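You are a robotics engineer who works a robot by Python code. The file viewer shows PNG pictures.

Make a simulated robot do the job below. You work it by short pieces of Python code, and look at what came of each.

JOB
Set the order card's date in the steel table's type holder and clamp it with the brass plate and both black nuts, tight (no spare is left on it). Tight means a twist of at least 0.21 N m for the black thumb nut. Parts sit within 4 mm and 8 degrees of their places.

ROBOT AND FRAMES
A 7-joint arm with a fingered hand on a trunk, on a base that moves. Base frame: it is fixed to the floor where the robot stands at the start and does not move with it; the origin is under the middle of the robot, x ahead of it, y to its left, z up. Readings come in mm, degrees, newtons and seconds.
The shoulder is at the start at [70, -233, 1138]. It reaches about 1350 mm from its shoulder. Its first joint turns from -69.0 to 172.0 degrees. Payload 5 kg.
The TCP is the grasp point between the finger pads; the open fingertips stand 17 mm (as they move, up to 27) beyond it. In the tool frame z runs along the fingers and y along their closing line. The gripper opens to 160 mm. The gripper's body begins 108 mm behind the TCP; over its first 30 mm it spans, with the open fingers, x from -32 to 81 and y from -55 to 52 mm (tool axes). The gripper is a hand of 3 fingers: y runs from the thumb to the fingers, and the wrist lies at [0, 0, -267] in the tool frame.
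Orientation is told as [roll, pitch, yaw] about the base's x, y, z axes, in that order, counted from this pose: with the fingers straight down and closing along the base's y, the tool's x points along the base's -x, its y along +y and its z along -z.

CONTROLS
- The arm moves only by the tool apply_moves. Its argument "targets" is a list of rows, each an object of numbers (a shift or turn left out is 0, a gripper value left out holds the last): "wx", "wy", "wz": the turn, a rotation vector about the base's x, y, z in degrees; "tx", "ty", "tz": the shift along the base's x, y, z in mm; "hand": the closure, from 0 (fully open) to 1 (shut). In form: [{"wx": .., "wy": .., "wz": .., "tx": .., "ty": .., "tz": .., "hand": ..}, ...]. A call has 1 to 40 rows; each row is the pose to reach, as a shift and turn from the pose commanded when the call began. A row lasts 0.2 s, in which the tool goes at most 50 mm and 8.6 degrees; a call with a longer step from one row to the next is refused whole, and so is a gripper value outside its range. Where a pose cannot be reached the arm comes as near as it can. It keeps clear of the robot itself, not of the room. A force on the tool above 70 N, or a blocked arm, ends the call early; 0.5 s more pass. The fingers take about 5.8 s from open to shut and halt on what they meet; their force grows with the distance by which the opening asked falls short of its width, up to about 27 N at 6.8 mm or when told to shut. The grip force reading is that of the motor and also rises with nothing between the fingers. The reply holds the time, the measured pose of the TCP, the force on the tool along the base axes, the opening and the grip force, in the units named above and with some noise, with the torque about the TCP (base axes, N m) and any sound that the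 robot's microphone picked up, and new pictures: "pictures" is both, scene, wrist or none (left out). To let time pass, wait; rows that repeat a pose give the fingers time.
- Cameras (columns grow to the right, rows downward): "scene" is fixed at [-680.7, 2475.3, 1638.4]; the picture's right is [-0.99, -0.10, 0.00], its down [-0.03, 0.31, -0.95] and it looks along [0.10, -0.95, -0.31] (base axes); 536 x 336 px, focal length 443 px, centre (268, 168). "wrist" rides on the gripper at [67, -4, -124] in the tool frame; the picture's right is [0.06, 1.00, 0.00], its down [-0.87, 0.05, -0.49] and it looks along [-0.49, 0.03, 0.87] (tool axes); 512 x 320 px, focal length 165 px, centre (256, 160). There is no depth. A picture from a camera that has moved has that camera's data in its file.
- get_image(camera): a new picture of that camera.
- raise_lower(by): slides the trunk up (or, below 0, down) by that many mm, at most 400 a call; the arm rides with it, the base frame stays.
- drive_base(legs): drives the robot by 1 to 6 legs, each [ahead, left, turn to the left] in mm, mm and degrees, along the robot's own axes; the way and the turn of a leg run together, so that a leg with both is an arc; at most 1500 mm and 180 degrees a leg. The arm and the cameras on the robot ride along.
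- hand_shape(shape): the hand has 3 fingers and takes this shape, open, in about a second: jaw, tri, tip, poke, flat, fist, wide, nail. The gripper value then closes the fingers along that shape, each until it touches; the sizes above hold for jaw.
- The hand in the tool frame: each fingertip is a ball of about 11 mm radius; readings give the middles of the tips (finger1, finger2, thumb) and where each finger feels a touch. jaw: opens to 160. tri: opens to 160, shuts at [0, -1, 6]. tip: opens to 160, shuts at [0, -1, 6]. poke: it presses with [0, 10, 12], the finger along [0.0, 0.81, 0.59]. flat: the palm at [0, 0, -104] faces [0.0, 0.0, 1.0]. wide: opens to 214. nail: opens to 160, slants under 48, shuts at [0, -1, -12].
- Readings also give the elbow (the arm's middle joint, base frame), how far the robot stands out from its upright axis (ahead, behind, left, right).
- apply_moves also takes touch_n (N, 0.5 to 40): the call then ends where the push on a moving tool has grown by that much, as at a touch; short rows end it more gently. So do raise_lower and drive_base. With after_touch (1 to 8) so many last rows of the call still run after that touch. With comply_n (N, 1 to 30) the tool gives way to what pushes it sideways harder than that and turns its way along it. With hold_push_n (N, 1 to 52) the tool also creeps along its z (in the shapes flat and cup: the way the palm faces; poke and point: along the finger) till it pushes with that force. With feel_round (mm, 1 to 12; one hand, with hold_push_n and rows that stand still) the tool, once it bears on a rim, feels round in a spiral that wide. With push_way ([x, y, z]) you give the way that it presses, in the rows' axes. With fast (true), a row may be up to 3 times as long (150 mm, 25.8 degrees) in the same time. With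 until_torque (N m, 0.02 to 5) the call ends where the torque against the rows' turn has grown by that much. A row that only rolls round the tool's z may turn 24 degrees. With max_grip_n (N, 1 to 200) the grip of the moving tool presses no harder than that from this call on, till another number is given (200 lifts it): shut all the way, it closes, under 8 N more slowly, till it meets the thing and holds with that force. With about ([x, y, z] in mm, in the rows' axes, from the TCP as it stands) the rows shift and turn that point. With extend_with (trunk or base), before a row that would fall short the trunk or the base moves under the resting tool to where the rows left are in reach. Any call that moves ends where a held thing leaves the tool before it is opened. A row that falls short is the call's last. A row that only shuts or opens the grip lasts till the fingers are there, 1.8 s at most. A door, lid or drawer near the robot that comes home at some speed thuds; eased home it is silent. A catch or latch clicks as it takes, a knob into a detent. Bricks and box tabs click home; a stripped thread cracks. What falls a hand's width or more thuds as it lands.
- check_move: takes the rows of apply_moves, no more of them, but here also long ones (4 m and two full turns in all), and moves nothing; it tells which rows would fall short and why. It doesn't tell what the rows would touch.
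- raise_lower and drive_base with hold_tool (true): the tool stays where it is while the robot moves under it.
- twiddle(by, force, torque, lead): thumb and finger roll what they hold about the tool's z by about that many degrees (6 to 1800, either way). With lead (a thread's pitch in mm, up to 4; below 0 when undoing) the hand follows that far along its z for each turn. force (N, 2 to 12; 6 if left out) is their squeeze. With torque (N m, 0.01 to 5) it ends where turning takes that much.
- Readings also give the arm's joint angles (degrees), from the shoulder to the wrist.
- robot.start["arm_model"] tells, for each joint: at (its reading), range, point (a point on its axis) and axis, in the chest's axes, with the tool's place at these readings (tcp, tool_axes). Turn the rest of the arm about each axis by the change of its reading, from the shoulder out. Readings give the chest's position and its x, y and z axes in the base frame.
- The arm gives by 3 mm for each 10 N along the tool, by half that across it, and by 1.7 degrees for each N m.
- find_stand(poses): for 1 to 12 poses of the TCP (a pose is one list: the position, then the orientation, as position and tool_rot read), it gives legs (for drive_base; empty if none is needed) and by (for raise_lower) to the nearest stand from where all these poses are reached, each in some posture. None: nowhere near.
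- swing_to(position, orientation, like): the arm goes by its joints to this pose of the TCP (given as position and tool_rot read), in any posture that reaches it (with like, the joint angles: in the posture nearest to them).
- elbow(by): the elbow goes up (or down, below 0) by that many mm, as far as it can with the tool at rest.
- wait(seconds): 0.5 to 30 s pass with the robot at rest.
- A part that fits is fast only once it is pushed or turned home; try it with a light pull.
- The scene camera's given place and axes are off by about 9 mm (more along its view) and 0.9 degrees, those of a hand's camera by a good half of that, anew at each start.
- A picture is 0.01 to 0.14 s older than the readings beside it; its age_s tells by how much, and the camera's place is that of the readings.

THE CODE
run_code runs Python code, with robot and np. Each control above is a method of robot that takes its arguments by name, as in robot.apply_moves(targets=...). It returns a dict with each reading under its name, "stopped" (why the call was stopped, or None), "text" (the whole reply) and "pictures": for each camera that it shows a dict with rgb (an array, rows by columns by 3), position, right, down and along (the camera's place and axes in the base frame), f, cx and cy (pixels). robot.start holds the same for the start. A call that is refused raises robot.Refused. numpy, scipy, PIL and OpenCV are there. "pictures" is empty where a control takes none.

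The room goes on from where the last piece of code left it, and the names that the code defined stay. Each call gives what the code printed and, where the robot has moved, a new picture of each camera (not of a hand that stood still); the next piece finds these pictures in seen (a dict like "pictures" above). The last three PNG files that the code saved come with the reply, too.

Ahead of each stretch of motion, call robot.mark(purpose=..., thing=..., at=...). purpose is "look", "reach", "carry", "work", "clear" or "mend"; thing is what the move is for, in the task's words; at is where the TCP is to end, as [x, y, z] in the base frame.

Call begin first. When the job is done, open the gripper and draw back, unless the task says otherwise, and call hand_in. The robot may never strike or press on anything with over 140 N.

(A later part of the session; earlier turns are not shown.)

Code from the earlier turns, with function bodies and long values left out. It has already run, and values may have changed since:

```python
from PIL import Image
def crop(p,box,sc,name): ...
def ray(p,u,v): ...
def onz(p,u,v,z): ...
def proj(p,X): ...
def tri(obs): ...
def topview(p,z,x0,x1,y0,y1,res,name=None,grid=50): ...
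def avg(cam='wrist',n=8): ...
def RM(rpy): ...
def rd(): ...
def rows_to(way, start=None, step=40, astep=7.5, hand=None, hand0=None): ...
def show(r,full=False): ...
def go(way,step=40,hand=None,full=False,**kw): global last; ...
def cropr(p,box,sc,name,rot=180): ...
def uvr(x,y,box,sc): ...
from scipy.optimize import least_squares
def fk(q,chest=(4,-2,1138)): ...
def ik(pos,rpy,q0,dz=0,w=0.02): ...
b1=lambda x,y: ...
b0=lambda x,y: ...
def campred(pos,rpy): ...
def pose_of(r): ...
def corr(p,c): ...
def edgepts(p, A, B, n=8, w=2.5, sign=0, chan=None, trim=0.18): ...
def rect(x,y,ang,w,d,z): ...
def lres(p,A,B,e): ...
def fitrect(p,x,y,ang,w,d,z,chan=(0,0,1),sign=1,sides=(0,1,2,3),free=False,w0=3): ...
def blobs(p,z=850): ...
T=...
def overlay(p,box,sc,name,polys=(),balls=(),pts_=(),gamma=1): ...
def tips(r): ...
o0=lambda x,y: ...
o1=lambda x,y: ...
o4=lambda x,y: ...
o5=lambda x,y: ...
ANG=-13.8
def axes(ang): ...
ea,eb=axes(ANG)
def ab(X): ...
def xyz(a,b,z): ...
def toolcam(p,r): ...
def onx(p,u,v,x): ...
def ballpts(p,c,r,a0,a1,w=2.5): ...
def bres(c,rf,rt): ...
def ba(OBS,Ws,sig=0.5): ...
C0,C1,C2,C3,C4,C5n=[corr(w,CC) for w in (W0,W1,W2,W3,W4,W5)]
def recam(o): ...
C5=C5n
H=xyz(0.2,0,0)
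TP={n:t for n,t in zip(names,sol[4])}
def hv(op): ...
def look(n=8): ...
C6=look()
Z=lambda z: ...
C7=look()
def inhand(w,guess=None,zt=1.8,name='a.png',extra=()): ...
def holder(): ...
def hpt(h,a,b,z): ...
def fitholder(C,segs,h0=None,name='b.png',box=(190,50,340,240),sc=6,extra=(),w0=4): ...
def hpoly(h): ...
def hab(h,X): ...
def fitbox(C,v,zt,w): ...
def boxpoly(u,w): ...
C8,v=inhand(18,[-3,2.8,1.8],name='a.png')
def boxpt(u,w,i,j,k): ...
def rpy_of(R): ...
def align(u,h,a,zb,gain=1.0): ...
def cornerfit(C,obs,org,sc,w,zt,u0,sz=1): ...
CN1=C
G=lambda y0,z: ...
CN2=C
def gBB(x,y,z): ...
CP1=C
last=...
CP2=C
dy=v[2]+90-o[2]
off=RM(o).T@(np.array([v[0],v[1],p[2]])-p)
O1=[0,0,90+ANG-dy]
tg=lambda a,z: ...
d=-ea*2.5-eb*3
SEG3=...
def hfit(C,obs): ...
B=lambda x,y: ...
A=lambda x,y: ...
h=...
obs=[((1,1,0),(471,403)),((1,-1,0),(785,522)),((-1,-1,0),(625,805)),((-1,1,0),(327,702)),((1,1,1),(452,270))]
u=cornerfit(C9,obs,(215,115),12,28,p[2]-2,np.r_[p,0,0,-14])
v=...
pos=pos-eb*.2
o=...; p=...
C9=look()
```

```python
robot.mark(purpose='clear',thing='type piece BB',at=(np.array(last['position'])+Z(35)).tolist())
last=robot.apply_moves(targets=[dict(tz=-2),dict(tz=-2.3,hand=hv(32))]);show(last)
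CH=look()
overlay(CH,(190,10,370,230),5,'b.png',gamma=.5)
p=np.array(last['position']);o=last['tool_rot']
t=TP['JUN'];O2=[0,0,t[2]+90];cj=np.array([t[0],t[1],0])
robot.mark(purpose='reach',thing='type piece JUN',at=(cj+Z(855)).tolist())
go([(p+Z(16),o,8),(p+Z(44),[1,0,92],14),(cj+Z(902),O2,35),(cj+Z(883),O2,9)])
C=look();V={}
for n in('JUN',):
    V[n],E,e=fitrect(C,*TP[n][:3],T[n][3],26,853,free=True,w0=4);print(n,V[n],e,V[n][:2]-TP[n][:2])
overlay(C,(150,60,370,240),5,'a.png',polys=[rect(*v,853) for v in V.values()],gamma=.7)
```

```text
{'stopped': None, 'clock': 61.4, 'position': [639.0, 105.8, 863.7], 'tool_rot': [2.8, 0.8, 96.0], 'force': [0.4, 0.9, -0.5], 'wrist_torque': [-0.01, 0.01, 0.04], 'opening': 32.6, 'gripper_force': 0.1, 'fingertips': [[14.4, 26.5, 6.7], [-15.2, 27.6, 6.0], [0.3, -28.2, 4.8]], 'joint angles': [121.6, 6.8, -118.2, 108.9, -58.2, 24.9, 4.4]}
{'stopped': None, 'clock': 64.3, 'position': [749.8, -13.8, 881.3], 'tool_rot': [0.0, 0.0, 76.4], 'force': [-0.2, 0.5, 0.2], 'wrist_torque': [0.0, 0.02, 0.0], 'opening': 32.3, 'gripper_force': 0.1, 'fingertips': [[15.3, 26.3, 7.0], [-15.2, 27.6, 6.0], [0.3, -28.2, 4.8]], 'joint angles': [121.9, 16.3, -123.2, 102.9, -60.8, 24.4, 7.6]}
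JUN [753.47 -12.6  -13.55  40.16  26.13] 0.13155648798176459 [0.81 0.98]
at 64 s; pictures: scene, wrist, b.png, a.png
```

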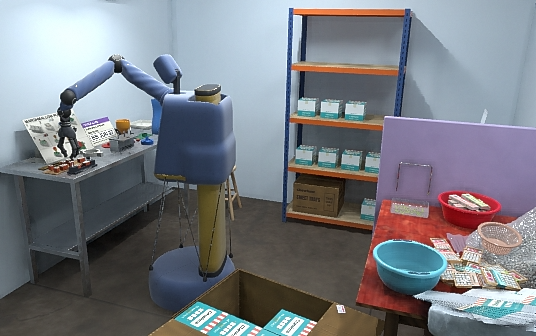

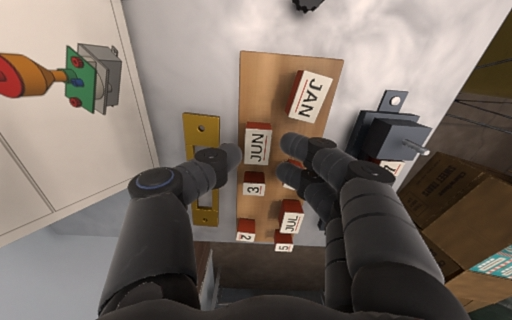

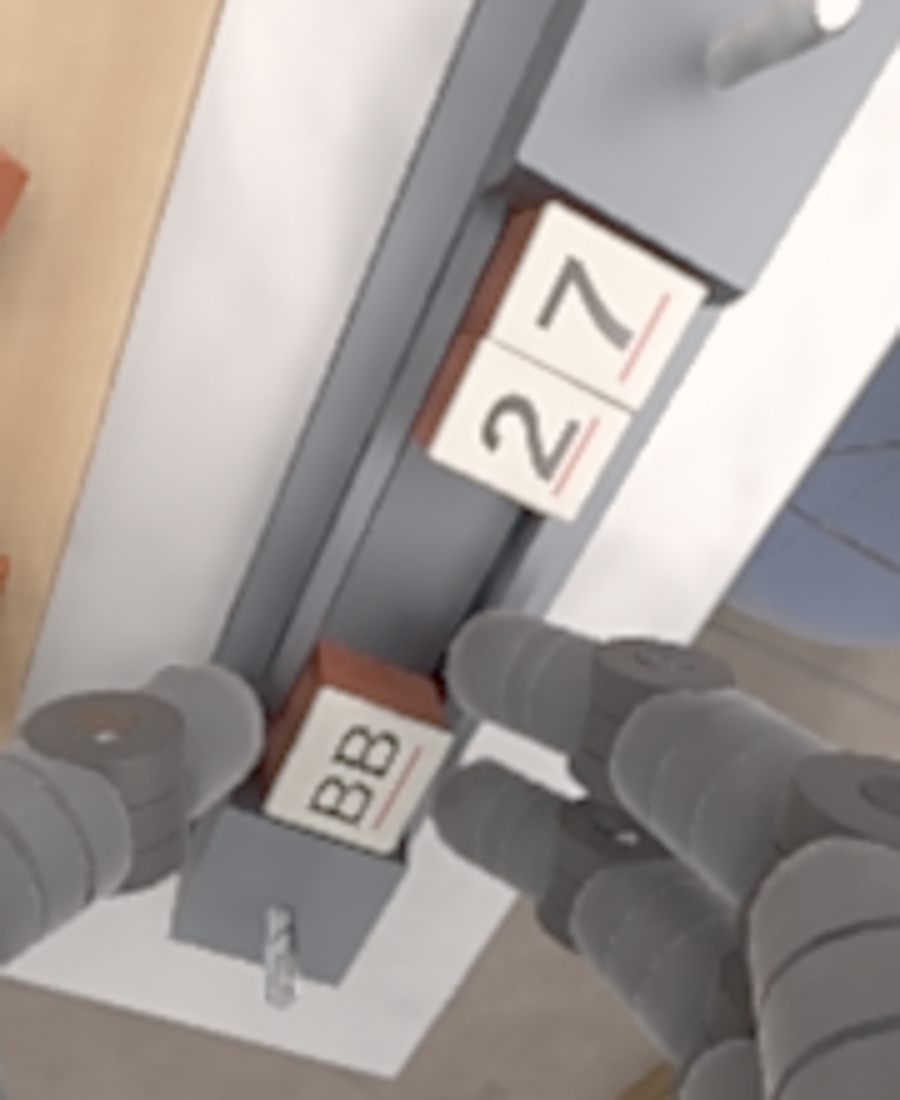

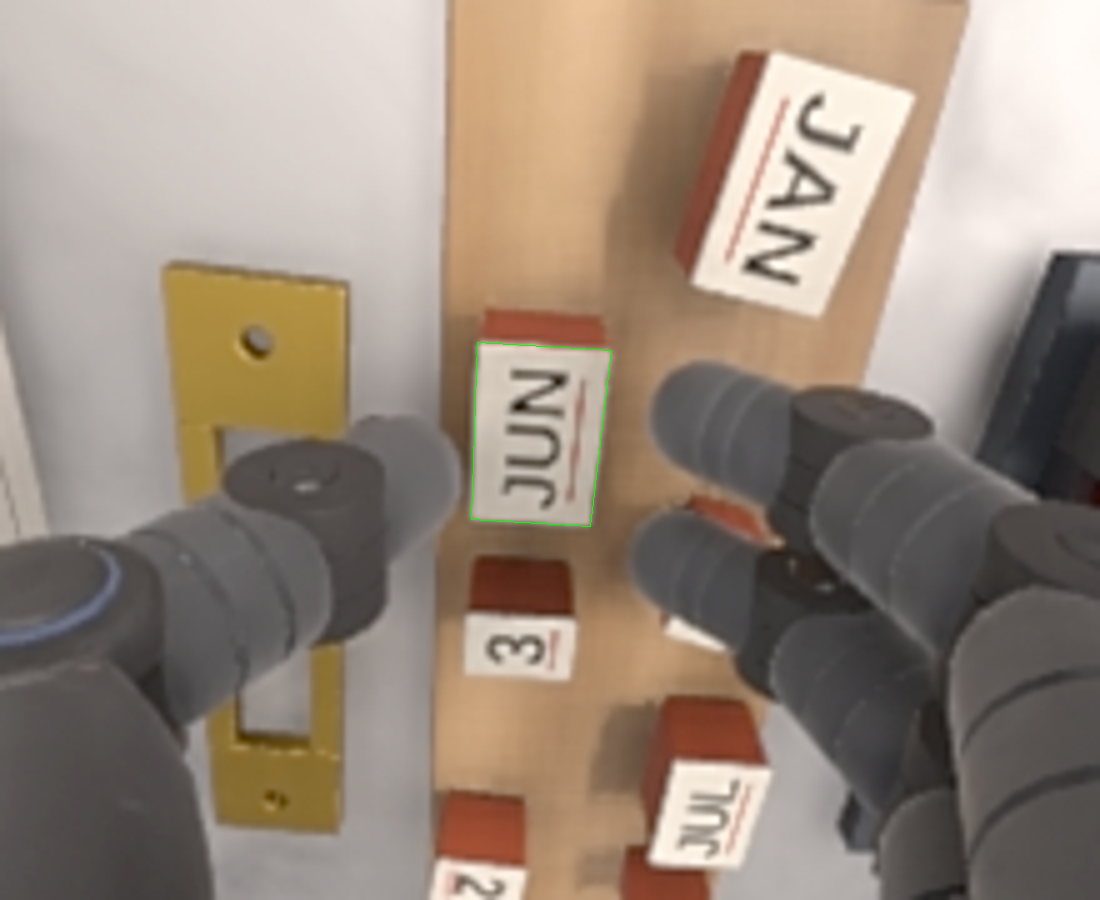

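```python
CP3=C
for a_,w in ((-40,28),(26,18),(44,18)):
    g=hpt(h,a_,0,858);vv,E,e=fitrect(CH,g[0],g[1],-14,w,26,859.5,free=True,w0=3);print(vv,round(e,2),hab(h,[vv[0],vv[1],0]))
print('JAN',fitrect(C,700.2,-51,-24,40,26,853,free=True)[::2])
v=V['JUN'];cj=np.array([v[0],v[1],0])+eb*2+ea*.7;O2=[0,0,v[2]+90]
go([(cj+Z(866),O2,6),(cj+Z(855),O2,3)],touch_n=4)
if last['position'][2]<857:
    last=robot.apply_moves(targets=[dict(hand=1)],max_grip_n=9);show(last,True)
C,v=inhand(40,[-.5,1,1.5])
```

```text
[636.96 112.14 -14.27  28.16  26.25] 0.07 [-37.57  -0.5   -1.42]
[622.28  49.34 -14.18  17.51  26.  ] 0.07 [26.91  0.52 -1.42]
[617.49  31.46 -13.38  17.5   25.97] 0.04 [45.42  0.21 -1.42]
JAN (array([699.95, -52.16, -23.87,  39.63,  26.14]), np.float64(0.0633916876792573))
{'stopped': None, 'clock': 66.1, 'position': [758.8, -11.9, 854.9], 'tool_rot': [0.0, 0.1, 76.4], 'force': [-0.7, -0.1, -1.3], 'wrist_torque': [-0.02, -0.01, 0.0], 'opening': 32.2, 'gripper_force': 0.1, 'fingertips': [[15.3, 26.3, 7.0], [-15.2, 27.6, 6.0], [0.3, -28.2, 4.8]], 'joint angles': [119.8, 15.8, -123.8, 101.7, -60.2, 22.8, 7.0]}
clock: 67.3
position: [758.8, -11.9, 855.1]
tool_rot: [-0.1, 0.0, 76.4]
force: [0.0, 0.2, -0.3]
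mean force: [-0.13, 0.03, -0.07]
wrist_torque: [0.01, 0.02, 0.02]
opening: 22.9
gripper_force: 9.1
shape: tip
fingertips: [[15.0, 19.4, 6.3], [-14.6, 22.2, 5.4], [-0.4, -23.0, 4.7]]
touch: [[14.2, 11.7, 6.0], [-15.5, 13.4, 5.8], [0.0, -12.7, 4.5]]
joint angles: [119.8, 15.8, -123.8, 101.7, -60.1, 22.8, 7.0]
elbow: [554.9, -355.6, 1392.8]
joints allow a turn about the tool's z of: [170.0, -190.0]
trunk travel left (down, up): [-528.0, 412.0]
robot x, y, heading: [-1.0, 1.2, -0.1]
stands out: [837.0, 280.0, 280.0, 448.0]
chest position: [5.3, -4.0, 1137.6]
chest axes: [[1.0, 0.0, -0.0049], [0.0, 1.0, 0.0024], [0.0049, -0.0024, 1.0]]
top fit [759.73 -13.8  -11.75  40.12  25.98] 0.28 ab [ 54.32 149.23 853.6 ] tool [ 1.63 -1.35  1.5 ] dyaw 1.84578751875776
at 67 s; pictures: scene, wrist, a.png
```

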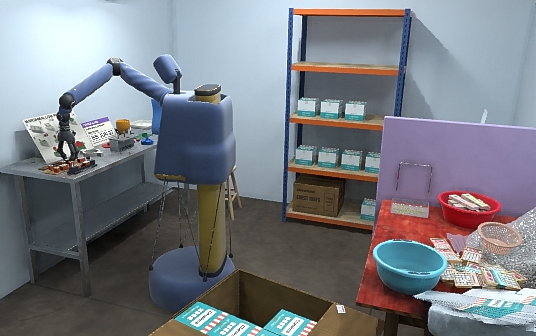

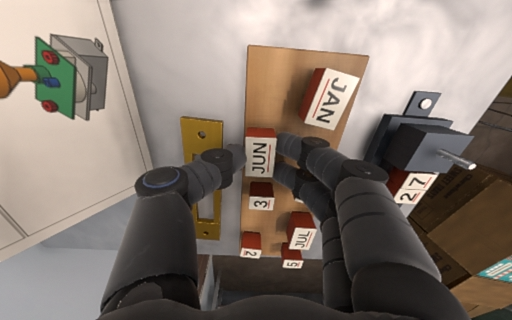

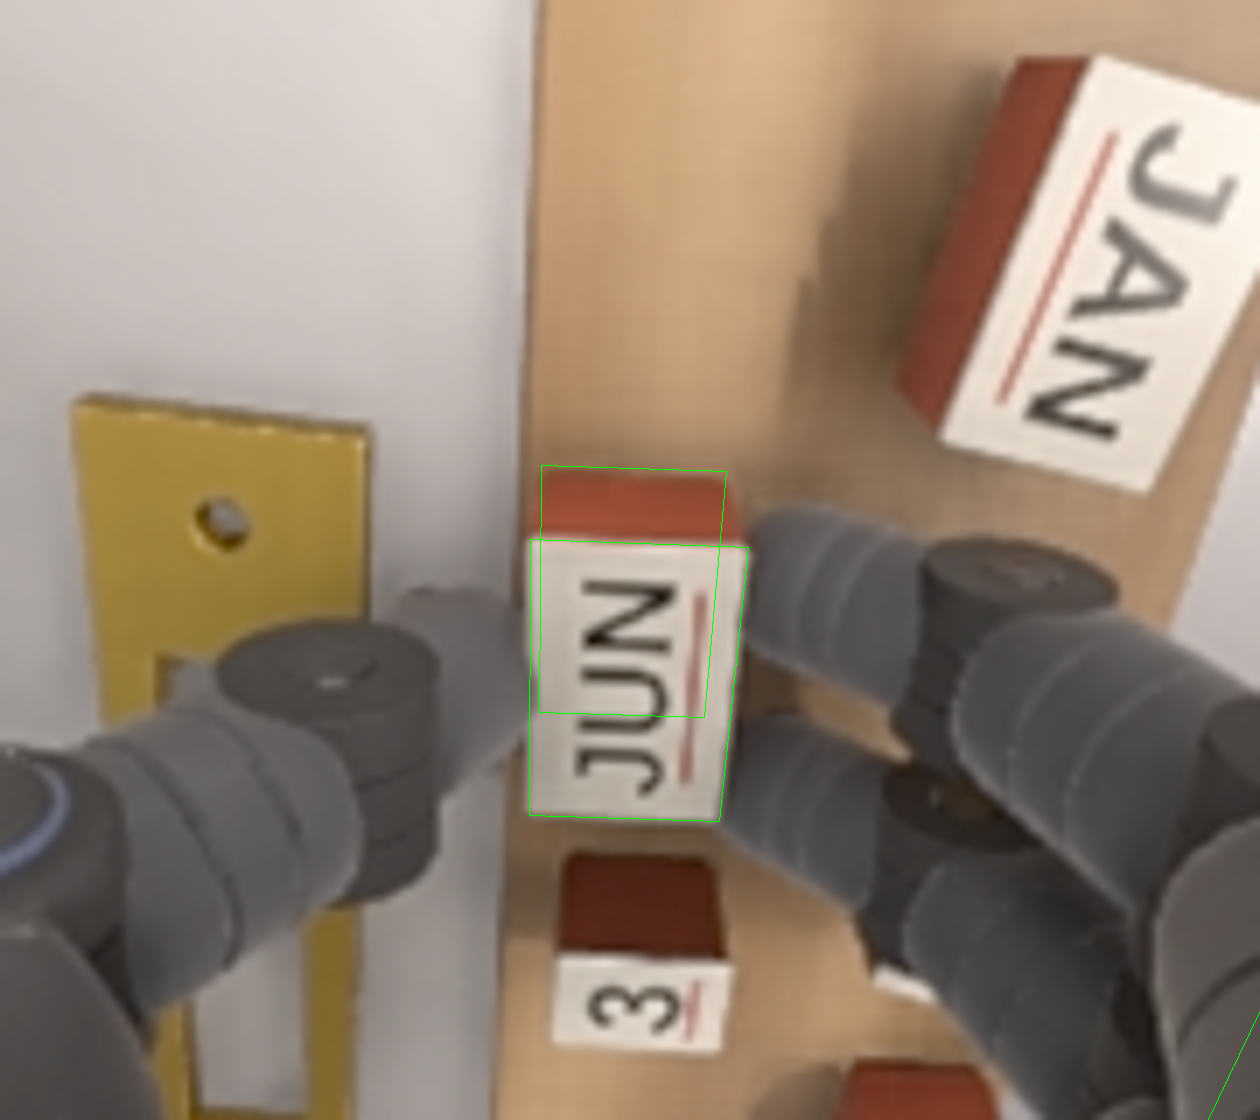

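```python
CP4=C
p=np.array(last['position']);o=last['tool_rot'];dy=v[2]+90-o[2];off=RM(o).T@(np.array([v[0],v[1],p[2]])-p)
O1=[0,0,90-14-dy];tg=lambda a,z:xyz(a,1,z)-RM(O1)@off
robot.mark(purpose='carry',thing='type piece JUN',at=tg(-4,862).tolist())
go([(p+Z(14),o,7),(p+Z(48),o,17),(tg(0,910)+eb*12,O1,30),(tg(-4,896),O1,8),(tg(-4,892),O1,2)],full=True)
C9=look()
overlay(C9,(205,70,325,210),9,'a.png',gamma=.6)
```

```text
clock: 70.5
position: [628.1, 79.9, 891.9]
tool_rot: [0.3, 0.1, 74.0]
force: [0.1, 0.0, -0.1]
wrist_torque: [-0.01, -0.01, 0.0]
opening: 23.0
gripper_force: 9.1
shape: tip
fingertips: [[15.0, 19.4, 6.3], [-15.1, 21.1, 5.5], [-0.4, -23.0, 4.7]]
touch: [[14.7, 11.9, 6.1], [-15.9, 12.7, 5.6], [0.4, -13.6, 3.7]]
joint angles: [122.6, 11.4, -114.8, 113.6, -61.2, 22.5, 26.8]
elbow: [546.9, -311.5, 1426.0]
joints allow a turn about the tool's z of: [150.0, -210.0]
trunk travel left (down, up): [-528.0, 412.0]
robot x, y, heading: [-1.0, 1.2, -0.1]
stands out: [706.0, 280.0, 280.0, 401.0]
chest position: [5.2, -2.8, 1137.7]
chest axes: [[1.0, 0.0, -0.0045], [0.0, 1.0, 0.0019], [0.0045, -0.0019, 1.0]]
at 71 s; pictures: scene, wrist, a.png
```

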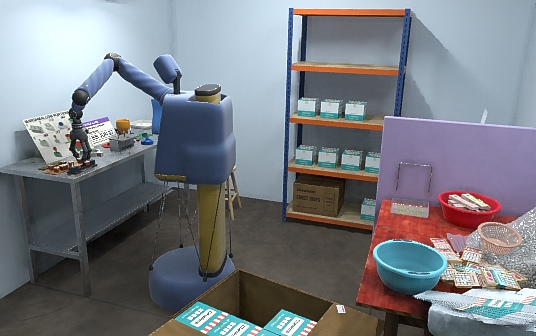

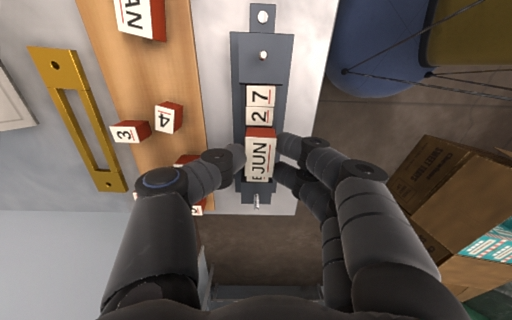

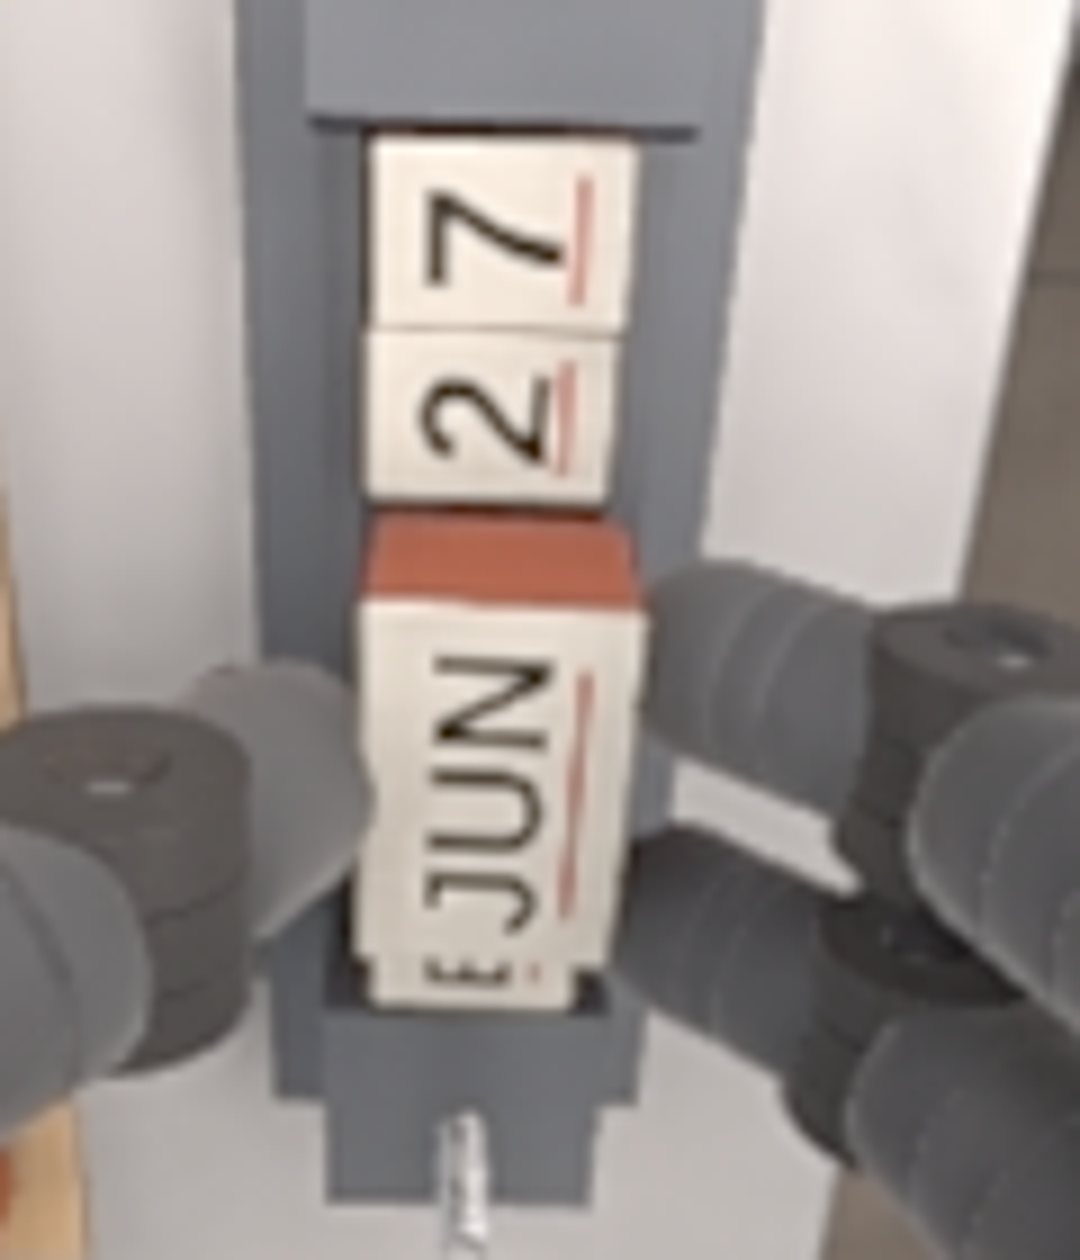

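```python
SEG4=[((95,-28,830),(95,-13,830)),((95,13,830),(95,28,830)),((90,30,830),(0,30,830)),((90,-30,830),(10,-30,830)),((-90,-17,858),(-90,-6,858)),((-90,6,858),(-90,17,858)),((-75,-19.5,858),(-88,-19.5,858)),((-75,19.5,858),(-88,19.5,858))]
h=fitholder(C9,SEG4,box=(205,20,325,220),sc=6)
obs=[((1,1,0),(359,599)),((1,-1,0),(650,610)),((-1,-1,0),(612,968)),((-1,1,0),(353,958)),((1,1,1),(376,515)),((1,-1,1),(622,523))]
p=np.array(last['position'])
u=cornerfit(C9,obs,(205,70),9,40,p[2]-1.5,np.r_[p,0,0,-14])
for z in (858,860,862):
  for a_,w in ((26,18),(44,18)):
    g=hpt(h,a_,0,858);vv,E,e=fitrect(C9,g[0],g[1],-14,w,26,z,free=True,w0=3);print(z,vv,round(e,2),hab(h,[vv[0],vv[1],z]))
for z in (888,890,892):
    vv,E,e=fitrect(C9,u[0],u[1],-14,40,26,z,free=True,w0=2);print(z,vv,round(e,2),hab(h,[vv[0],vv[1],z]))
```

```text
holder [629.18  75.02 -13.82   0.66] rms 0.14 shift ab [-0.79  1.26]
[629.36  77.92 892.13  -0.71   0.87 -14.32] 1.12 top [ -2.86  -0.52 891.47] bottom [ -3.26  -0.84 865.47]
858 [623.33  50.54 -13.83  17.78  26.44] 0.12 [ 25.17   0.17 857.34]
858 [618.29  32.18 -12.79  17.69  26.33] 0.07 [ 44.2   -0.34 857.34]
860 [623.27  50.01 -13.84  17.56  26.11] 0.12 [ 25.69   0.24 859.34]
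860 [618.3   31.88 -12.81  17.47  26.01] 0.07 [ 44.49  -0.26 859.34]
862 [623.21  49.49 -13.85  17.34  25.78] 0.12 [ 26.21   0.31 861.34]
862 [618.3   31.58 -12.83  17.25  25.68] 0.07 [ 44.77  -0.18 861.34]
888 [629.5   80.26 -14.41  40.96  26.63] 0.54 [ -5.17  -0.94 887.34]
890 [629.34  79.18 -14.45  40.38  26.23] 0.55 [ -4.08  -0.83 889.34]
892 [629.21  78.17 -14.51  39.95  25.84] 0.46 [ -3.07  -0.72 891.34]
at 71 s; pictures: b.png
```

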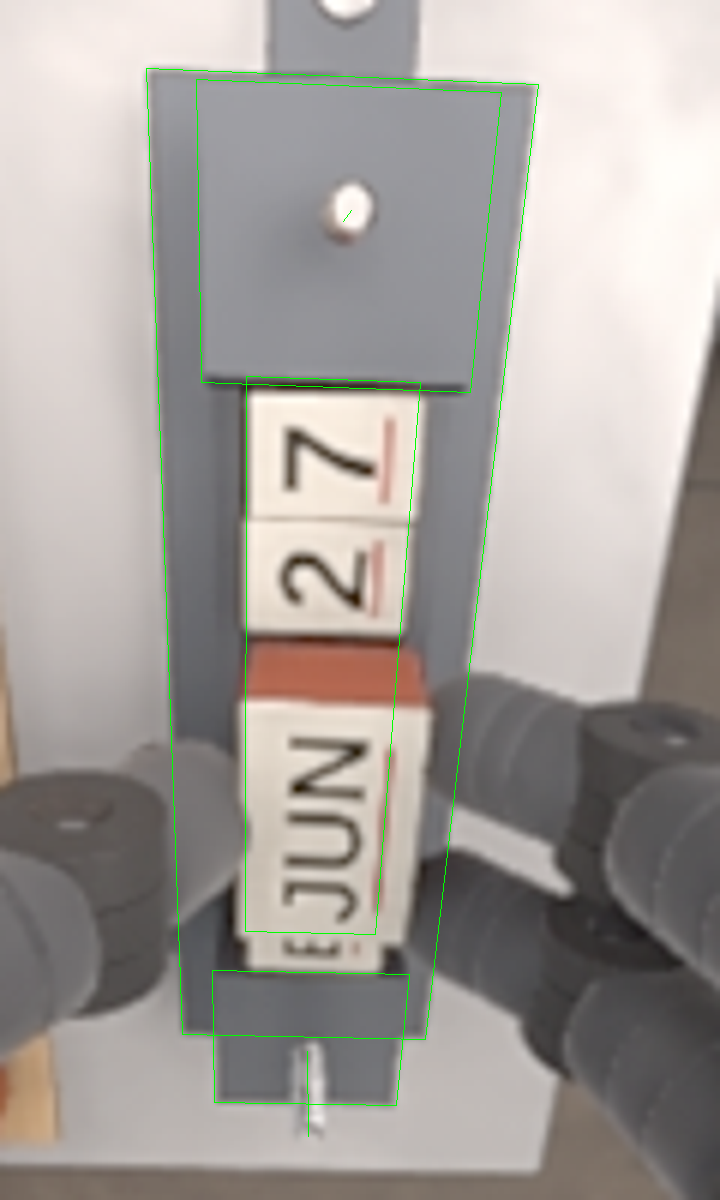

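```python
p=np.array(last['position']);o=last['tool_rot'];d=-ea*.4+eb*.7;o2=[o[0],o[1],o[2]+.3]
go([(p+d-Z(2),o2,1.5),(p+d-Z(9),o2,1.2),(p+d-Z(30),o2,2)],touch_n=2.5,full=True)
C9=look()
overlay(C9,(205,70,325,210),9,'a.png',gamma=.6)
```

```text
clock: 75.2
position: [628.5, 79.6, 862.9]
tool_rot: [0.3, 0.1, 74.0]
force: [-0.3, -0.4, 0.3]
wrist_torque: [0.04, 0.03, 0.04]
opening: 22.6
gripper_force: 8.9
shape: tip
fingertips: [[15.1, 20.0, 7.3], [-15.1, 21.1, 5.5], [-0.4, -23.0, 4.7]]
touch: [[14.3, 12.6, 8.8], [-15.9, 12.9, 6.4], [-0.4, -13.1, 4.1]]
joint angles: [120.2, 11.0, -115.7, 113.5, -60.7, 19.9, 26.8]
elbow: [559.6, -306.2, 1403.3]
joints allow a turn about the tool's z of: [150.0, -210.0]
trunk travel left (down, up): [-528.0, 412.0]
robot x, y, heading: [-1.0, 1.2, -0.1]
stands out: [708.0, 280.0, 280.0, 397.0]
chest position: [5.2, -2.8, 1137.7]
chest axes: [[1.0, 0.0, -0.0045], [0.0, 1.0, 0.0019], [0.0045, -0.0019, 1.0]]
stopped in row 19: the force on the tool changed by as much as was asked; the commanded pose now lies on the row's line, as far along as the tool got
at 75 s; pictures: scene, wrist, a.png
```

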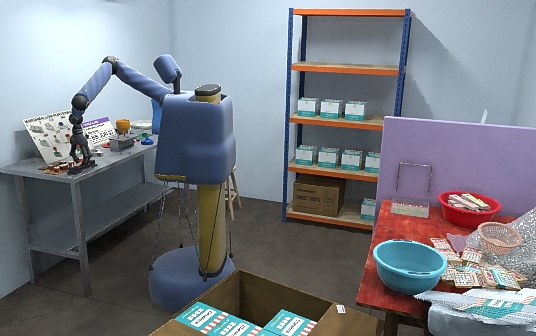

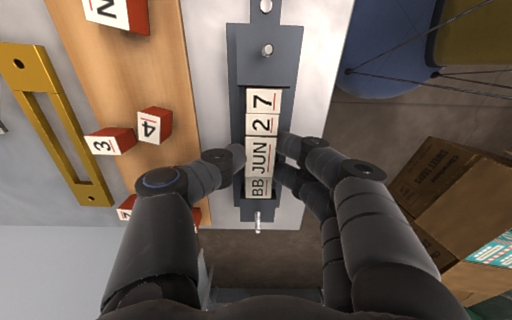

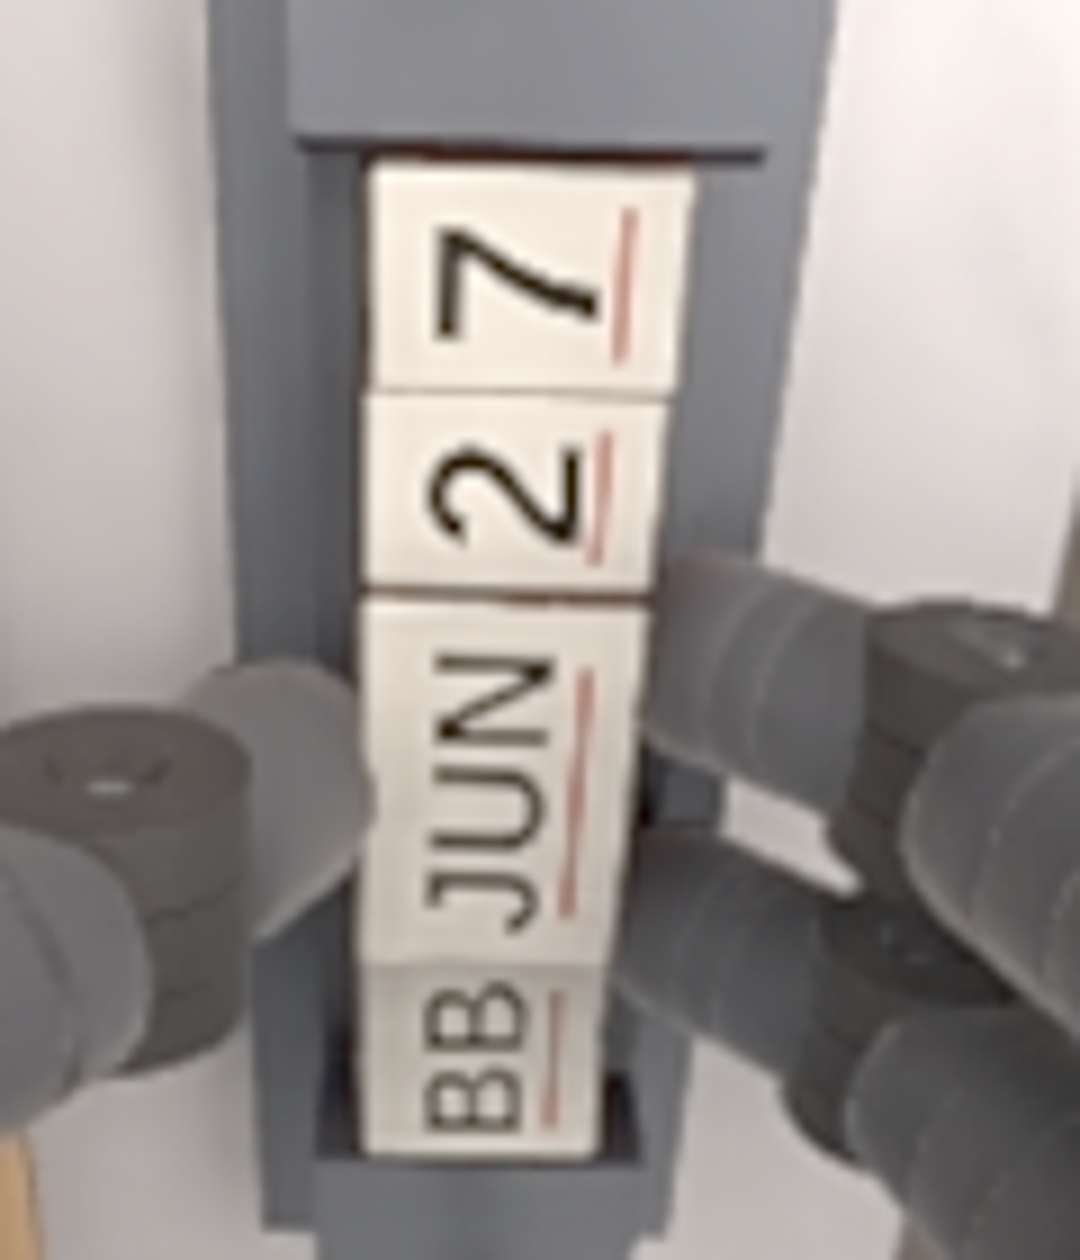

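```python
robot.mark(purpose='clear',thing='type piece JUN',at=(np.array(last['position'])+Z(35)).tolist())
last=robot.apply_moves(targets=[dict(tz=.7,hand=hv(36))]);show(last)
CH=look();rH=last
overlay(CH,(205,70,325,210),9,'a.png',gamma=.6)
def ppt(q,a,b,z):
    A,B=axes(q[2]);return np.array([q[0],q[1],0])+A*a+B*b+Z(z)
def ppoly(q,z,L=87.5,W=21):
    R=lambda a,b:[ppt(q,-a,-b,z),ppt(q,a,-b,z),ppt(q,a,b,z),ppt(q,-a,b,z)]
    return [R(L,W),R(52,10)]+[[ppt(q,sg*75+4.5*np.cos(t),4.5*np.sin(t),z) for t in np.linspace(0,6.28,20)] for sg in(-1,1)]
print(tri([(C6,167.5,30),(C7,160.5,27),(C8,59,69.5),(CP1,151,91),(CP2,134.5,94),(CP3,201.3,128.5),(CP4,202,135),(C5,178.3,106)]))
print(tri([(C8,97,187),(CP3,205,220),(CP4,207,233.5),(CN1,230.5,244),(C1,287.7,181)]))
Image.fromarray(np.vstack([topview(c,826,780,900,-80,160,0.2,grid=20) for c in (CP2,CH)])).save('b.png')
overlay(C7,(115,0,245,130),9,'c.png',gamma=.8)
```

```text
{'stopped': None, 'clock': 76.3, 'position': [628.5, 79.6, 862.7], 'tool_rot': [0.3, 0.1, 74.0], 'force': [-0.1, 0.2, 0.2], 'wrist_torque': [-0.03, -0.01, 0.02], 'opening': 35.1, 'gripper_force': 0.1, 'fingertips': [[15.9, 28.5, 6.8], [-15.3, 27.9, 6.3], [0.5, -29.8, 5.2]], 'joint angles': [120.2, 11.0, -115.8, 113.5, -60.7, 19.8, 26.9]}
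(array([813.6, -35.8, 829.1]), [[-1.4, -0.1], [-0.7, -0.7], [0.9, -0.3], [0.0, 1.3], [0.7, -0.1], [-0.5, -0.0], [0.2, 0.3], [0.4, -0.2]])
(array([856.4, 107.7, 828.6]), [[1.6, -0.7], [0.1, -0.0], [-0.6, -0.4], [0.7, 0.6], [-0.1, 0.7]])
at 76 s; pictures: scene, wrist, a.png, b.png, c.png
```

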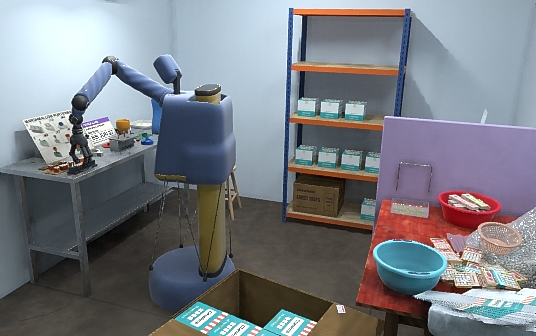

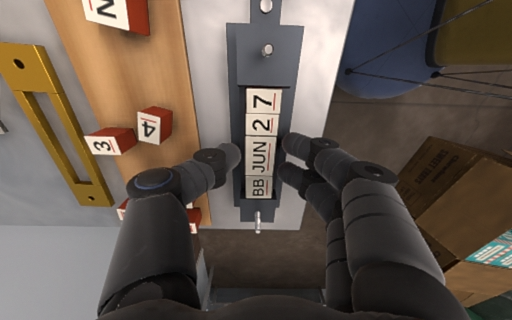

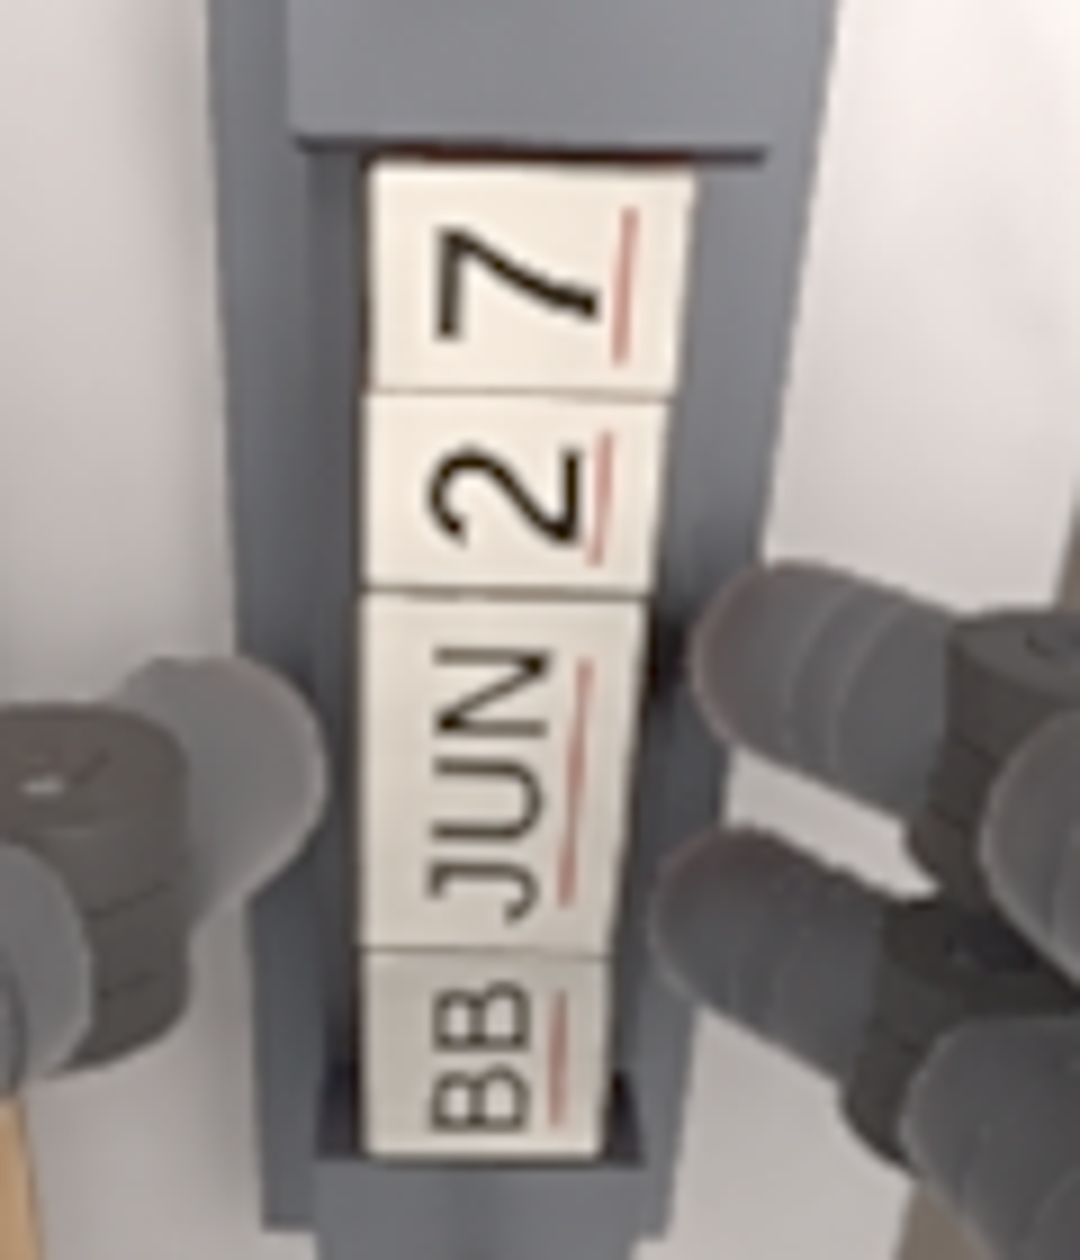

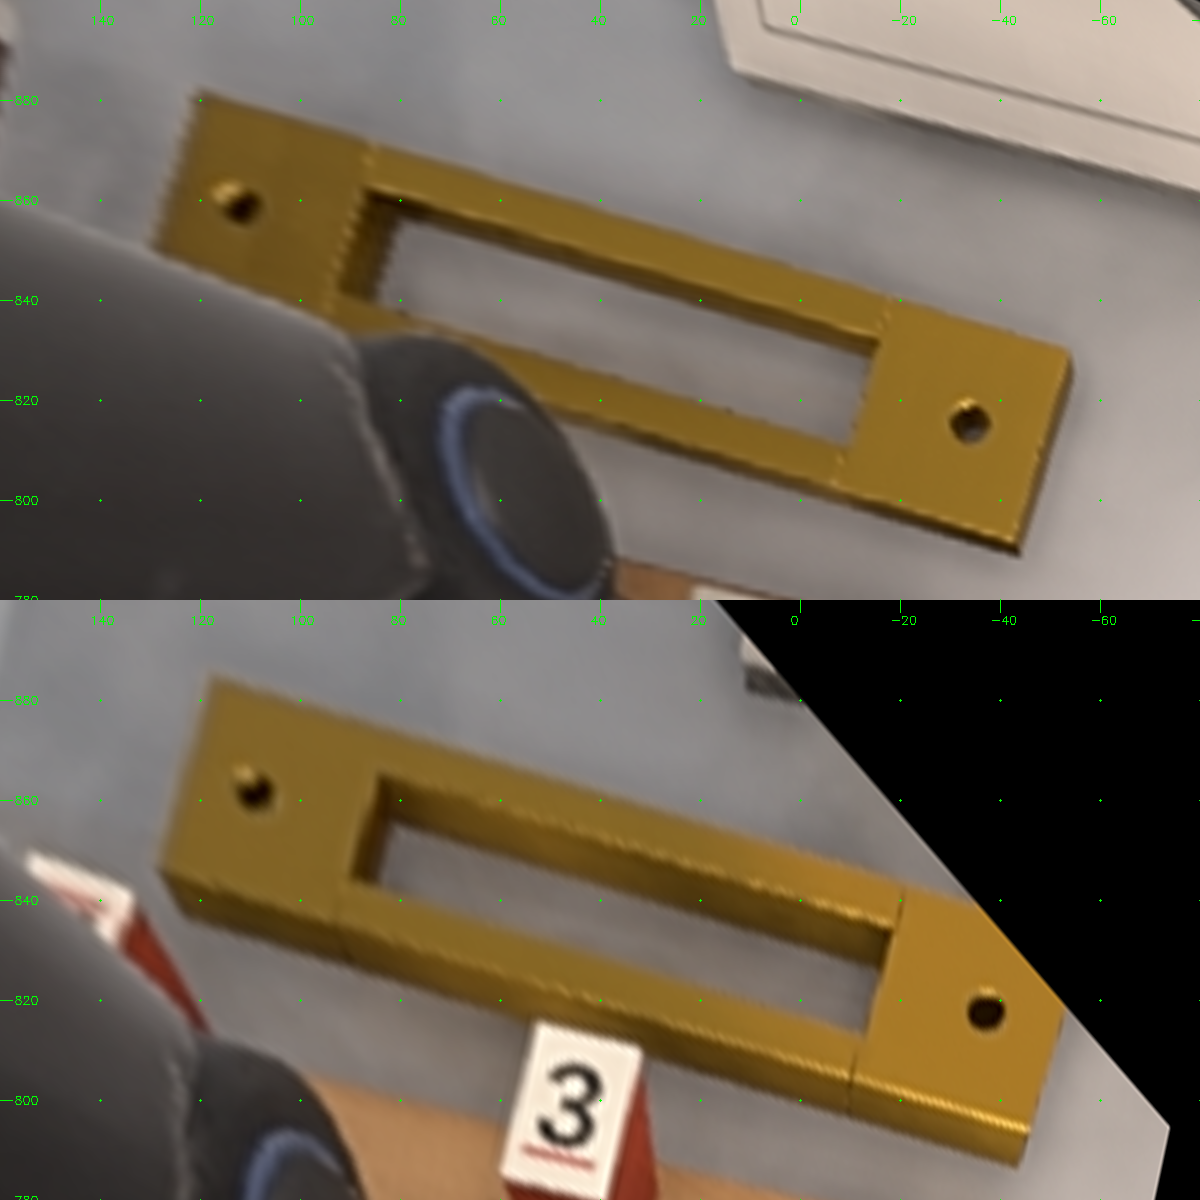

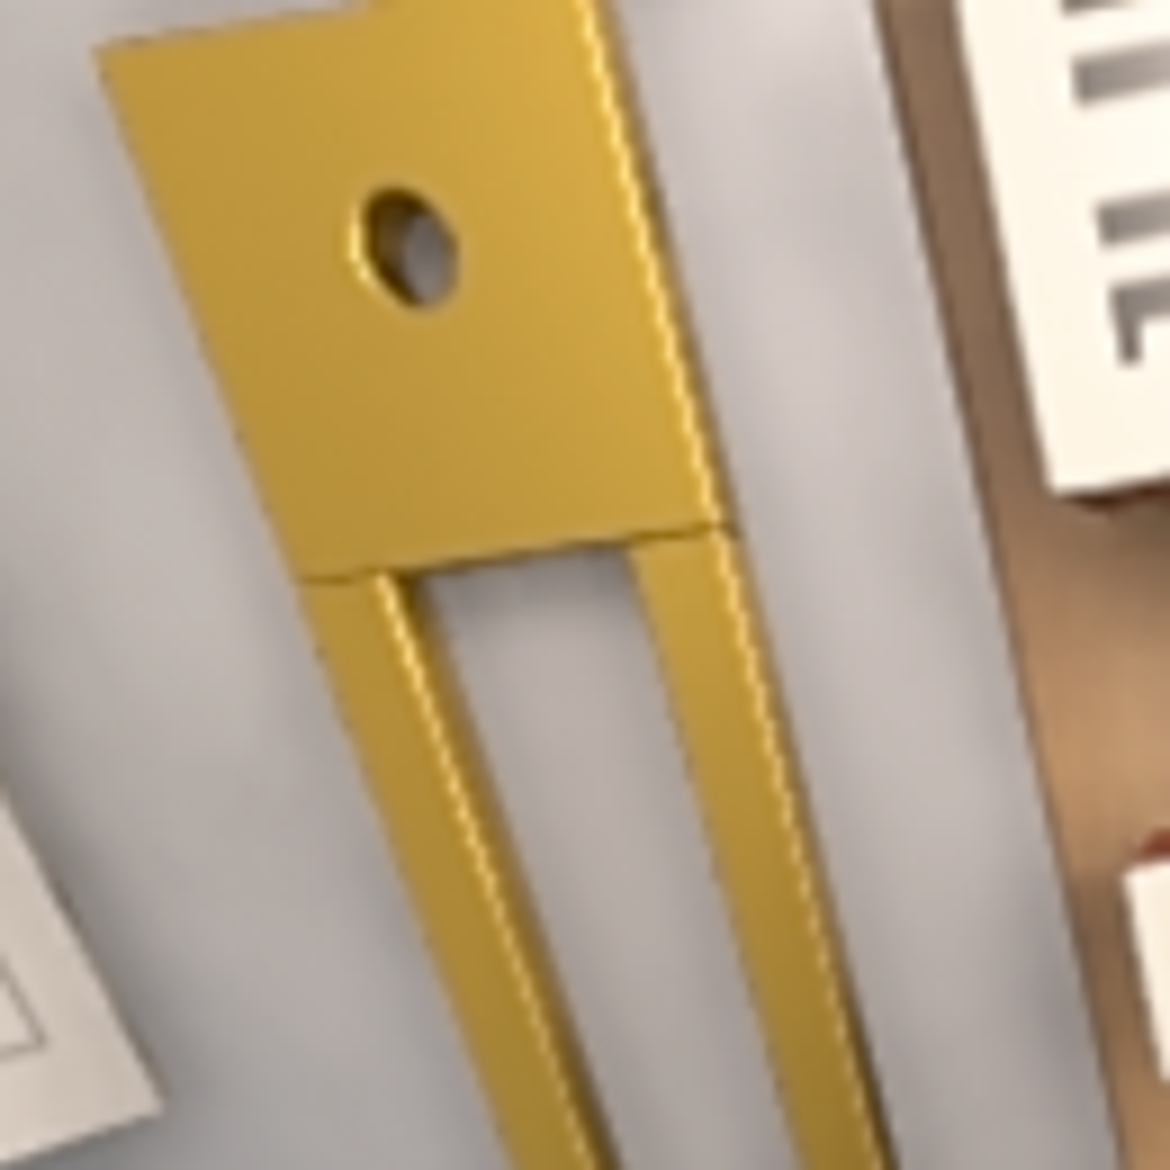

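```python
Q=np.array([835,36,-16.6]);print(ab([835,36,0]))
p=np.array(last['position']);o=last['tool_rot']
g=ppt(Q,-11,0,0)
way=[(p+Z(50),o),((p*[1,1,0]+g)/2+Z(930),[0,0,165]),(g+Z(900),[0,0,253.4]),(g+Z(822),[0,0,253.4]),(g+Z(900),[0,0,253.4]),(xyz(-11,0,900),[0,0,256]),(xyz(-11,0,860),[0,0,256])]
print(robot.check_move(targets=rows_to(way,(p,o),step=60,astep=15))['text'])
for pos in (g+Z(825),g+Z(900),xyz(-11,0,860)):
    print(ik(pos,[0,0,253.4],[120,10,-120,100,-60,25,-160]))
# poster plane
print(tri([(C7,132.8,122.5),(C6,140,112.5),(CP1,91,123),(C5,148.5,141.5)]))
print(tri([(C4,248.5,178),(C2,302,178)]))
print('poster pts',tri([(C5,40,58.5),(CN1,78,177.5),(CN2,46,201)]))
print(tri([(C1,255,193.5),(C4,338.5,182),(C5,148.5,141.5)]))
```

```text
[-12.   210.45   0.  ]
would fall short: row 19, 20, 21, 22, 23 (row 19: joint 5, 7 at its end (1 is at the shoulder); short by 2.0 mm and 8.0 degrees; another posture of the arm reaches the last pose; with extend_with the robot looks for a place from which the rows are in reach)
fingertips at the last pose, as now bent (base frame): [[663.0, 92.0, 853.0], [655.0, 64.0, 854.0], [602.0, 92.0, 856.0]]
(array([ 119.,    4., -134.,   86.,  -49.,   31., -171.]), np.float64(0.0), array([ 574., -244., 1388.]))
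(array([ 125.,    3., -135.,   87.,  -49.,   37., -171.]), np.float64(0.0), array([ 545., -240., 1440.]))
(array([ 121.,    9., -119.,  113.,  -57.,   20., -152.]), np.float64(0.0), array([ 555., -294., 1417.]))
(array([888.3,  11.3, 824.3]), [[-1.1, -0.7], [0.3, 0.7], [0.2, -0.2], [0.4, 0.1]])
(array([ 978.8, -245.4,  610.3]), [[-0.0, -0.9], [0.0, 0.9]])
poster pts (array([ 894.1, -108.2,  896.7]), [[-1.2, -0.7], [0.7, 1.4], [0.7, -1.4]])
(array([869.2,  11.3, 846.8]), [[-0.5, 0.5], [-2.4, 0.5], [3.6, 4.0]])
at 76 s; pictures: scene, wrist
```

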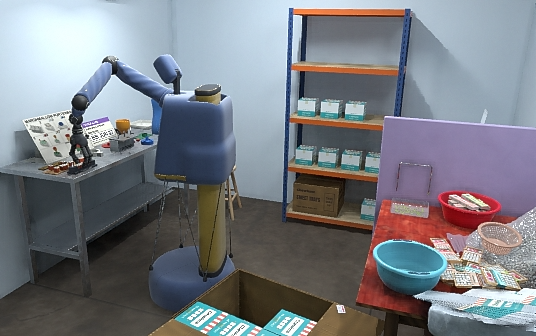

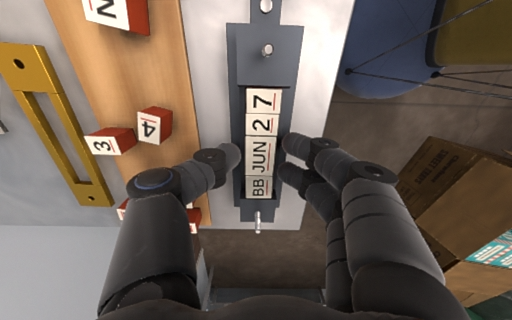

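```python
go([(p+Z(16),o,8),(p+Z(55)+eb*10,o,20)])
g=ppt(Q,-23,0,0);OP=[0,0,90+Q[2]]
robot.mark(purpose='reach',thing='brass plate',at=(g+Z(838)).tolist())
last=robot.hand_shape(shape='nail');show(last)
go([(g-eb*20+Z(912),OP,18),(g+Z(885),OP,9),(g+Z(876),OP,3)],hand=hv(49),full=True)
C=look()
def fitplate(C,q,z,segs=None,w0=4):
    segs=segs or [((90,-17),(90,17)),((85,19.5),(30,19.5)),((-90,-17),(-90,17)),((-60,19.5),(-88,19.5))]
    q=np.array(q,float)
    for ww in (w0,2,1.2):
        E=[edgepts(C,ppt(q,*a,z),ppt(q,*b,z),w=ww,chan=(.5,.5,-1),trim=.1) for a,b in segs]
        r=least_squares(lambda u:np.concatenate([lres(C,ppt(u,*a,z),ppt(u,*b,z),e) for (a,b),e in zip(segs,E) if len(e)]),q,loss='soft_l1',f_scale=.3);q=r.x
    print('plate',q,r.fun.std());return q
q=fitplate(C,Q,829)
overlay(C,(170,0,370,240),5,'a.png',polys=ppoly(q,829,90,19.5),gamma=.7)
```

```text
{'stopped': None, 'clock': 77.7, 'position': [639.4, 78.1, 919.3], 'tool_rot': [0.3, 0.0, 74.0], 'force': [-0.2, -0.3, 0.1], 'wrist_torque': [-0.02, 0.04, -0.01], 'opening': 35.3, 'gripper_force': 0.1, 'fingertips': [[15.9, 28.5, 6.8], [-15.3, 27.9, 6.3], [0.5, -29.8, 5.2]], 'joint angles': [123.5, 12.1, -113.6, 111.9, -63.1, 24.6, 24.7]}
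{'stopped': None, 'clock': 78.6, 'position': [639.5, 77.1, 918.6], 'tool_rot': [0.3, 0.1, 74.0], 'force': [0.6, -0.6, 0.2], 'wrist_torque': [0.0, 0.0, -0.02], 'opening': 158.7, 'gripper_force': 0.1, 'fingertips': [[14.9, 89.1, 6.9], [-15.2, 87.1, 7.1], [0.0, -89.8, 6.3]], 'joint angles': [123.5, 12.1, -113.5, 111.8, -63.2, 24.7, 24.7]}
clock: 82.7
position: [840.7, 57.8, 876.7]
tool_rot: [-0.3, -0.3, 73.6]
force: [-0.4, 0.4, 0.1]
wrist_torque: [0.0, -0.02, 0.01]
opening: 49.2
gripper_force: 0.0
shape: nail
fingertips: [[14.1, 35.4, -11.5], [-14.5, 35.1, -11.2], [0.6, -37.1, -12.9]]
joint angles: [118.0, 6.7, -124.3, 84.9, -61.4, 29.8, 4.0]
elbow: [572.8, -268.2, 1385.5]
joints allow a turn about the tool's z of: [170.0, -190.0]
trunk travel left (down, up): [-528.0, 412.0]
robot x, y, heading: [-1.0, 1.2, -0.1]
stands out: [936.0, 280.0, 280.0, 361.0]
chest position: [5.1, -0.8, 1138.2]
chest axes: [[1.0, 0.0, -0.0052], [0.0, 1.0, 0.0017], [0.0052, -0.0017, 1.0]]
plate [836.26  36.25 -16.41] 0.558477851037964
at 83 s; pictures: scene, wrist, a.png
```

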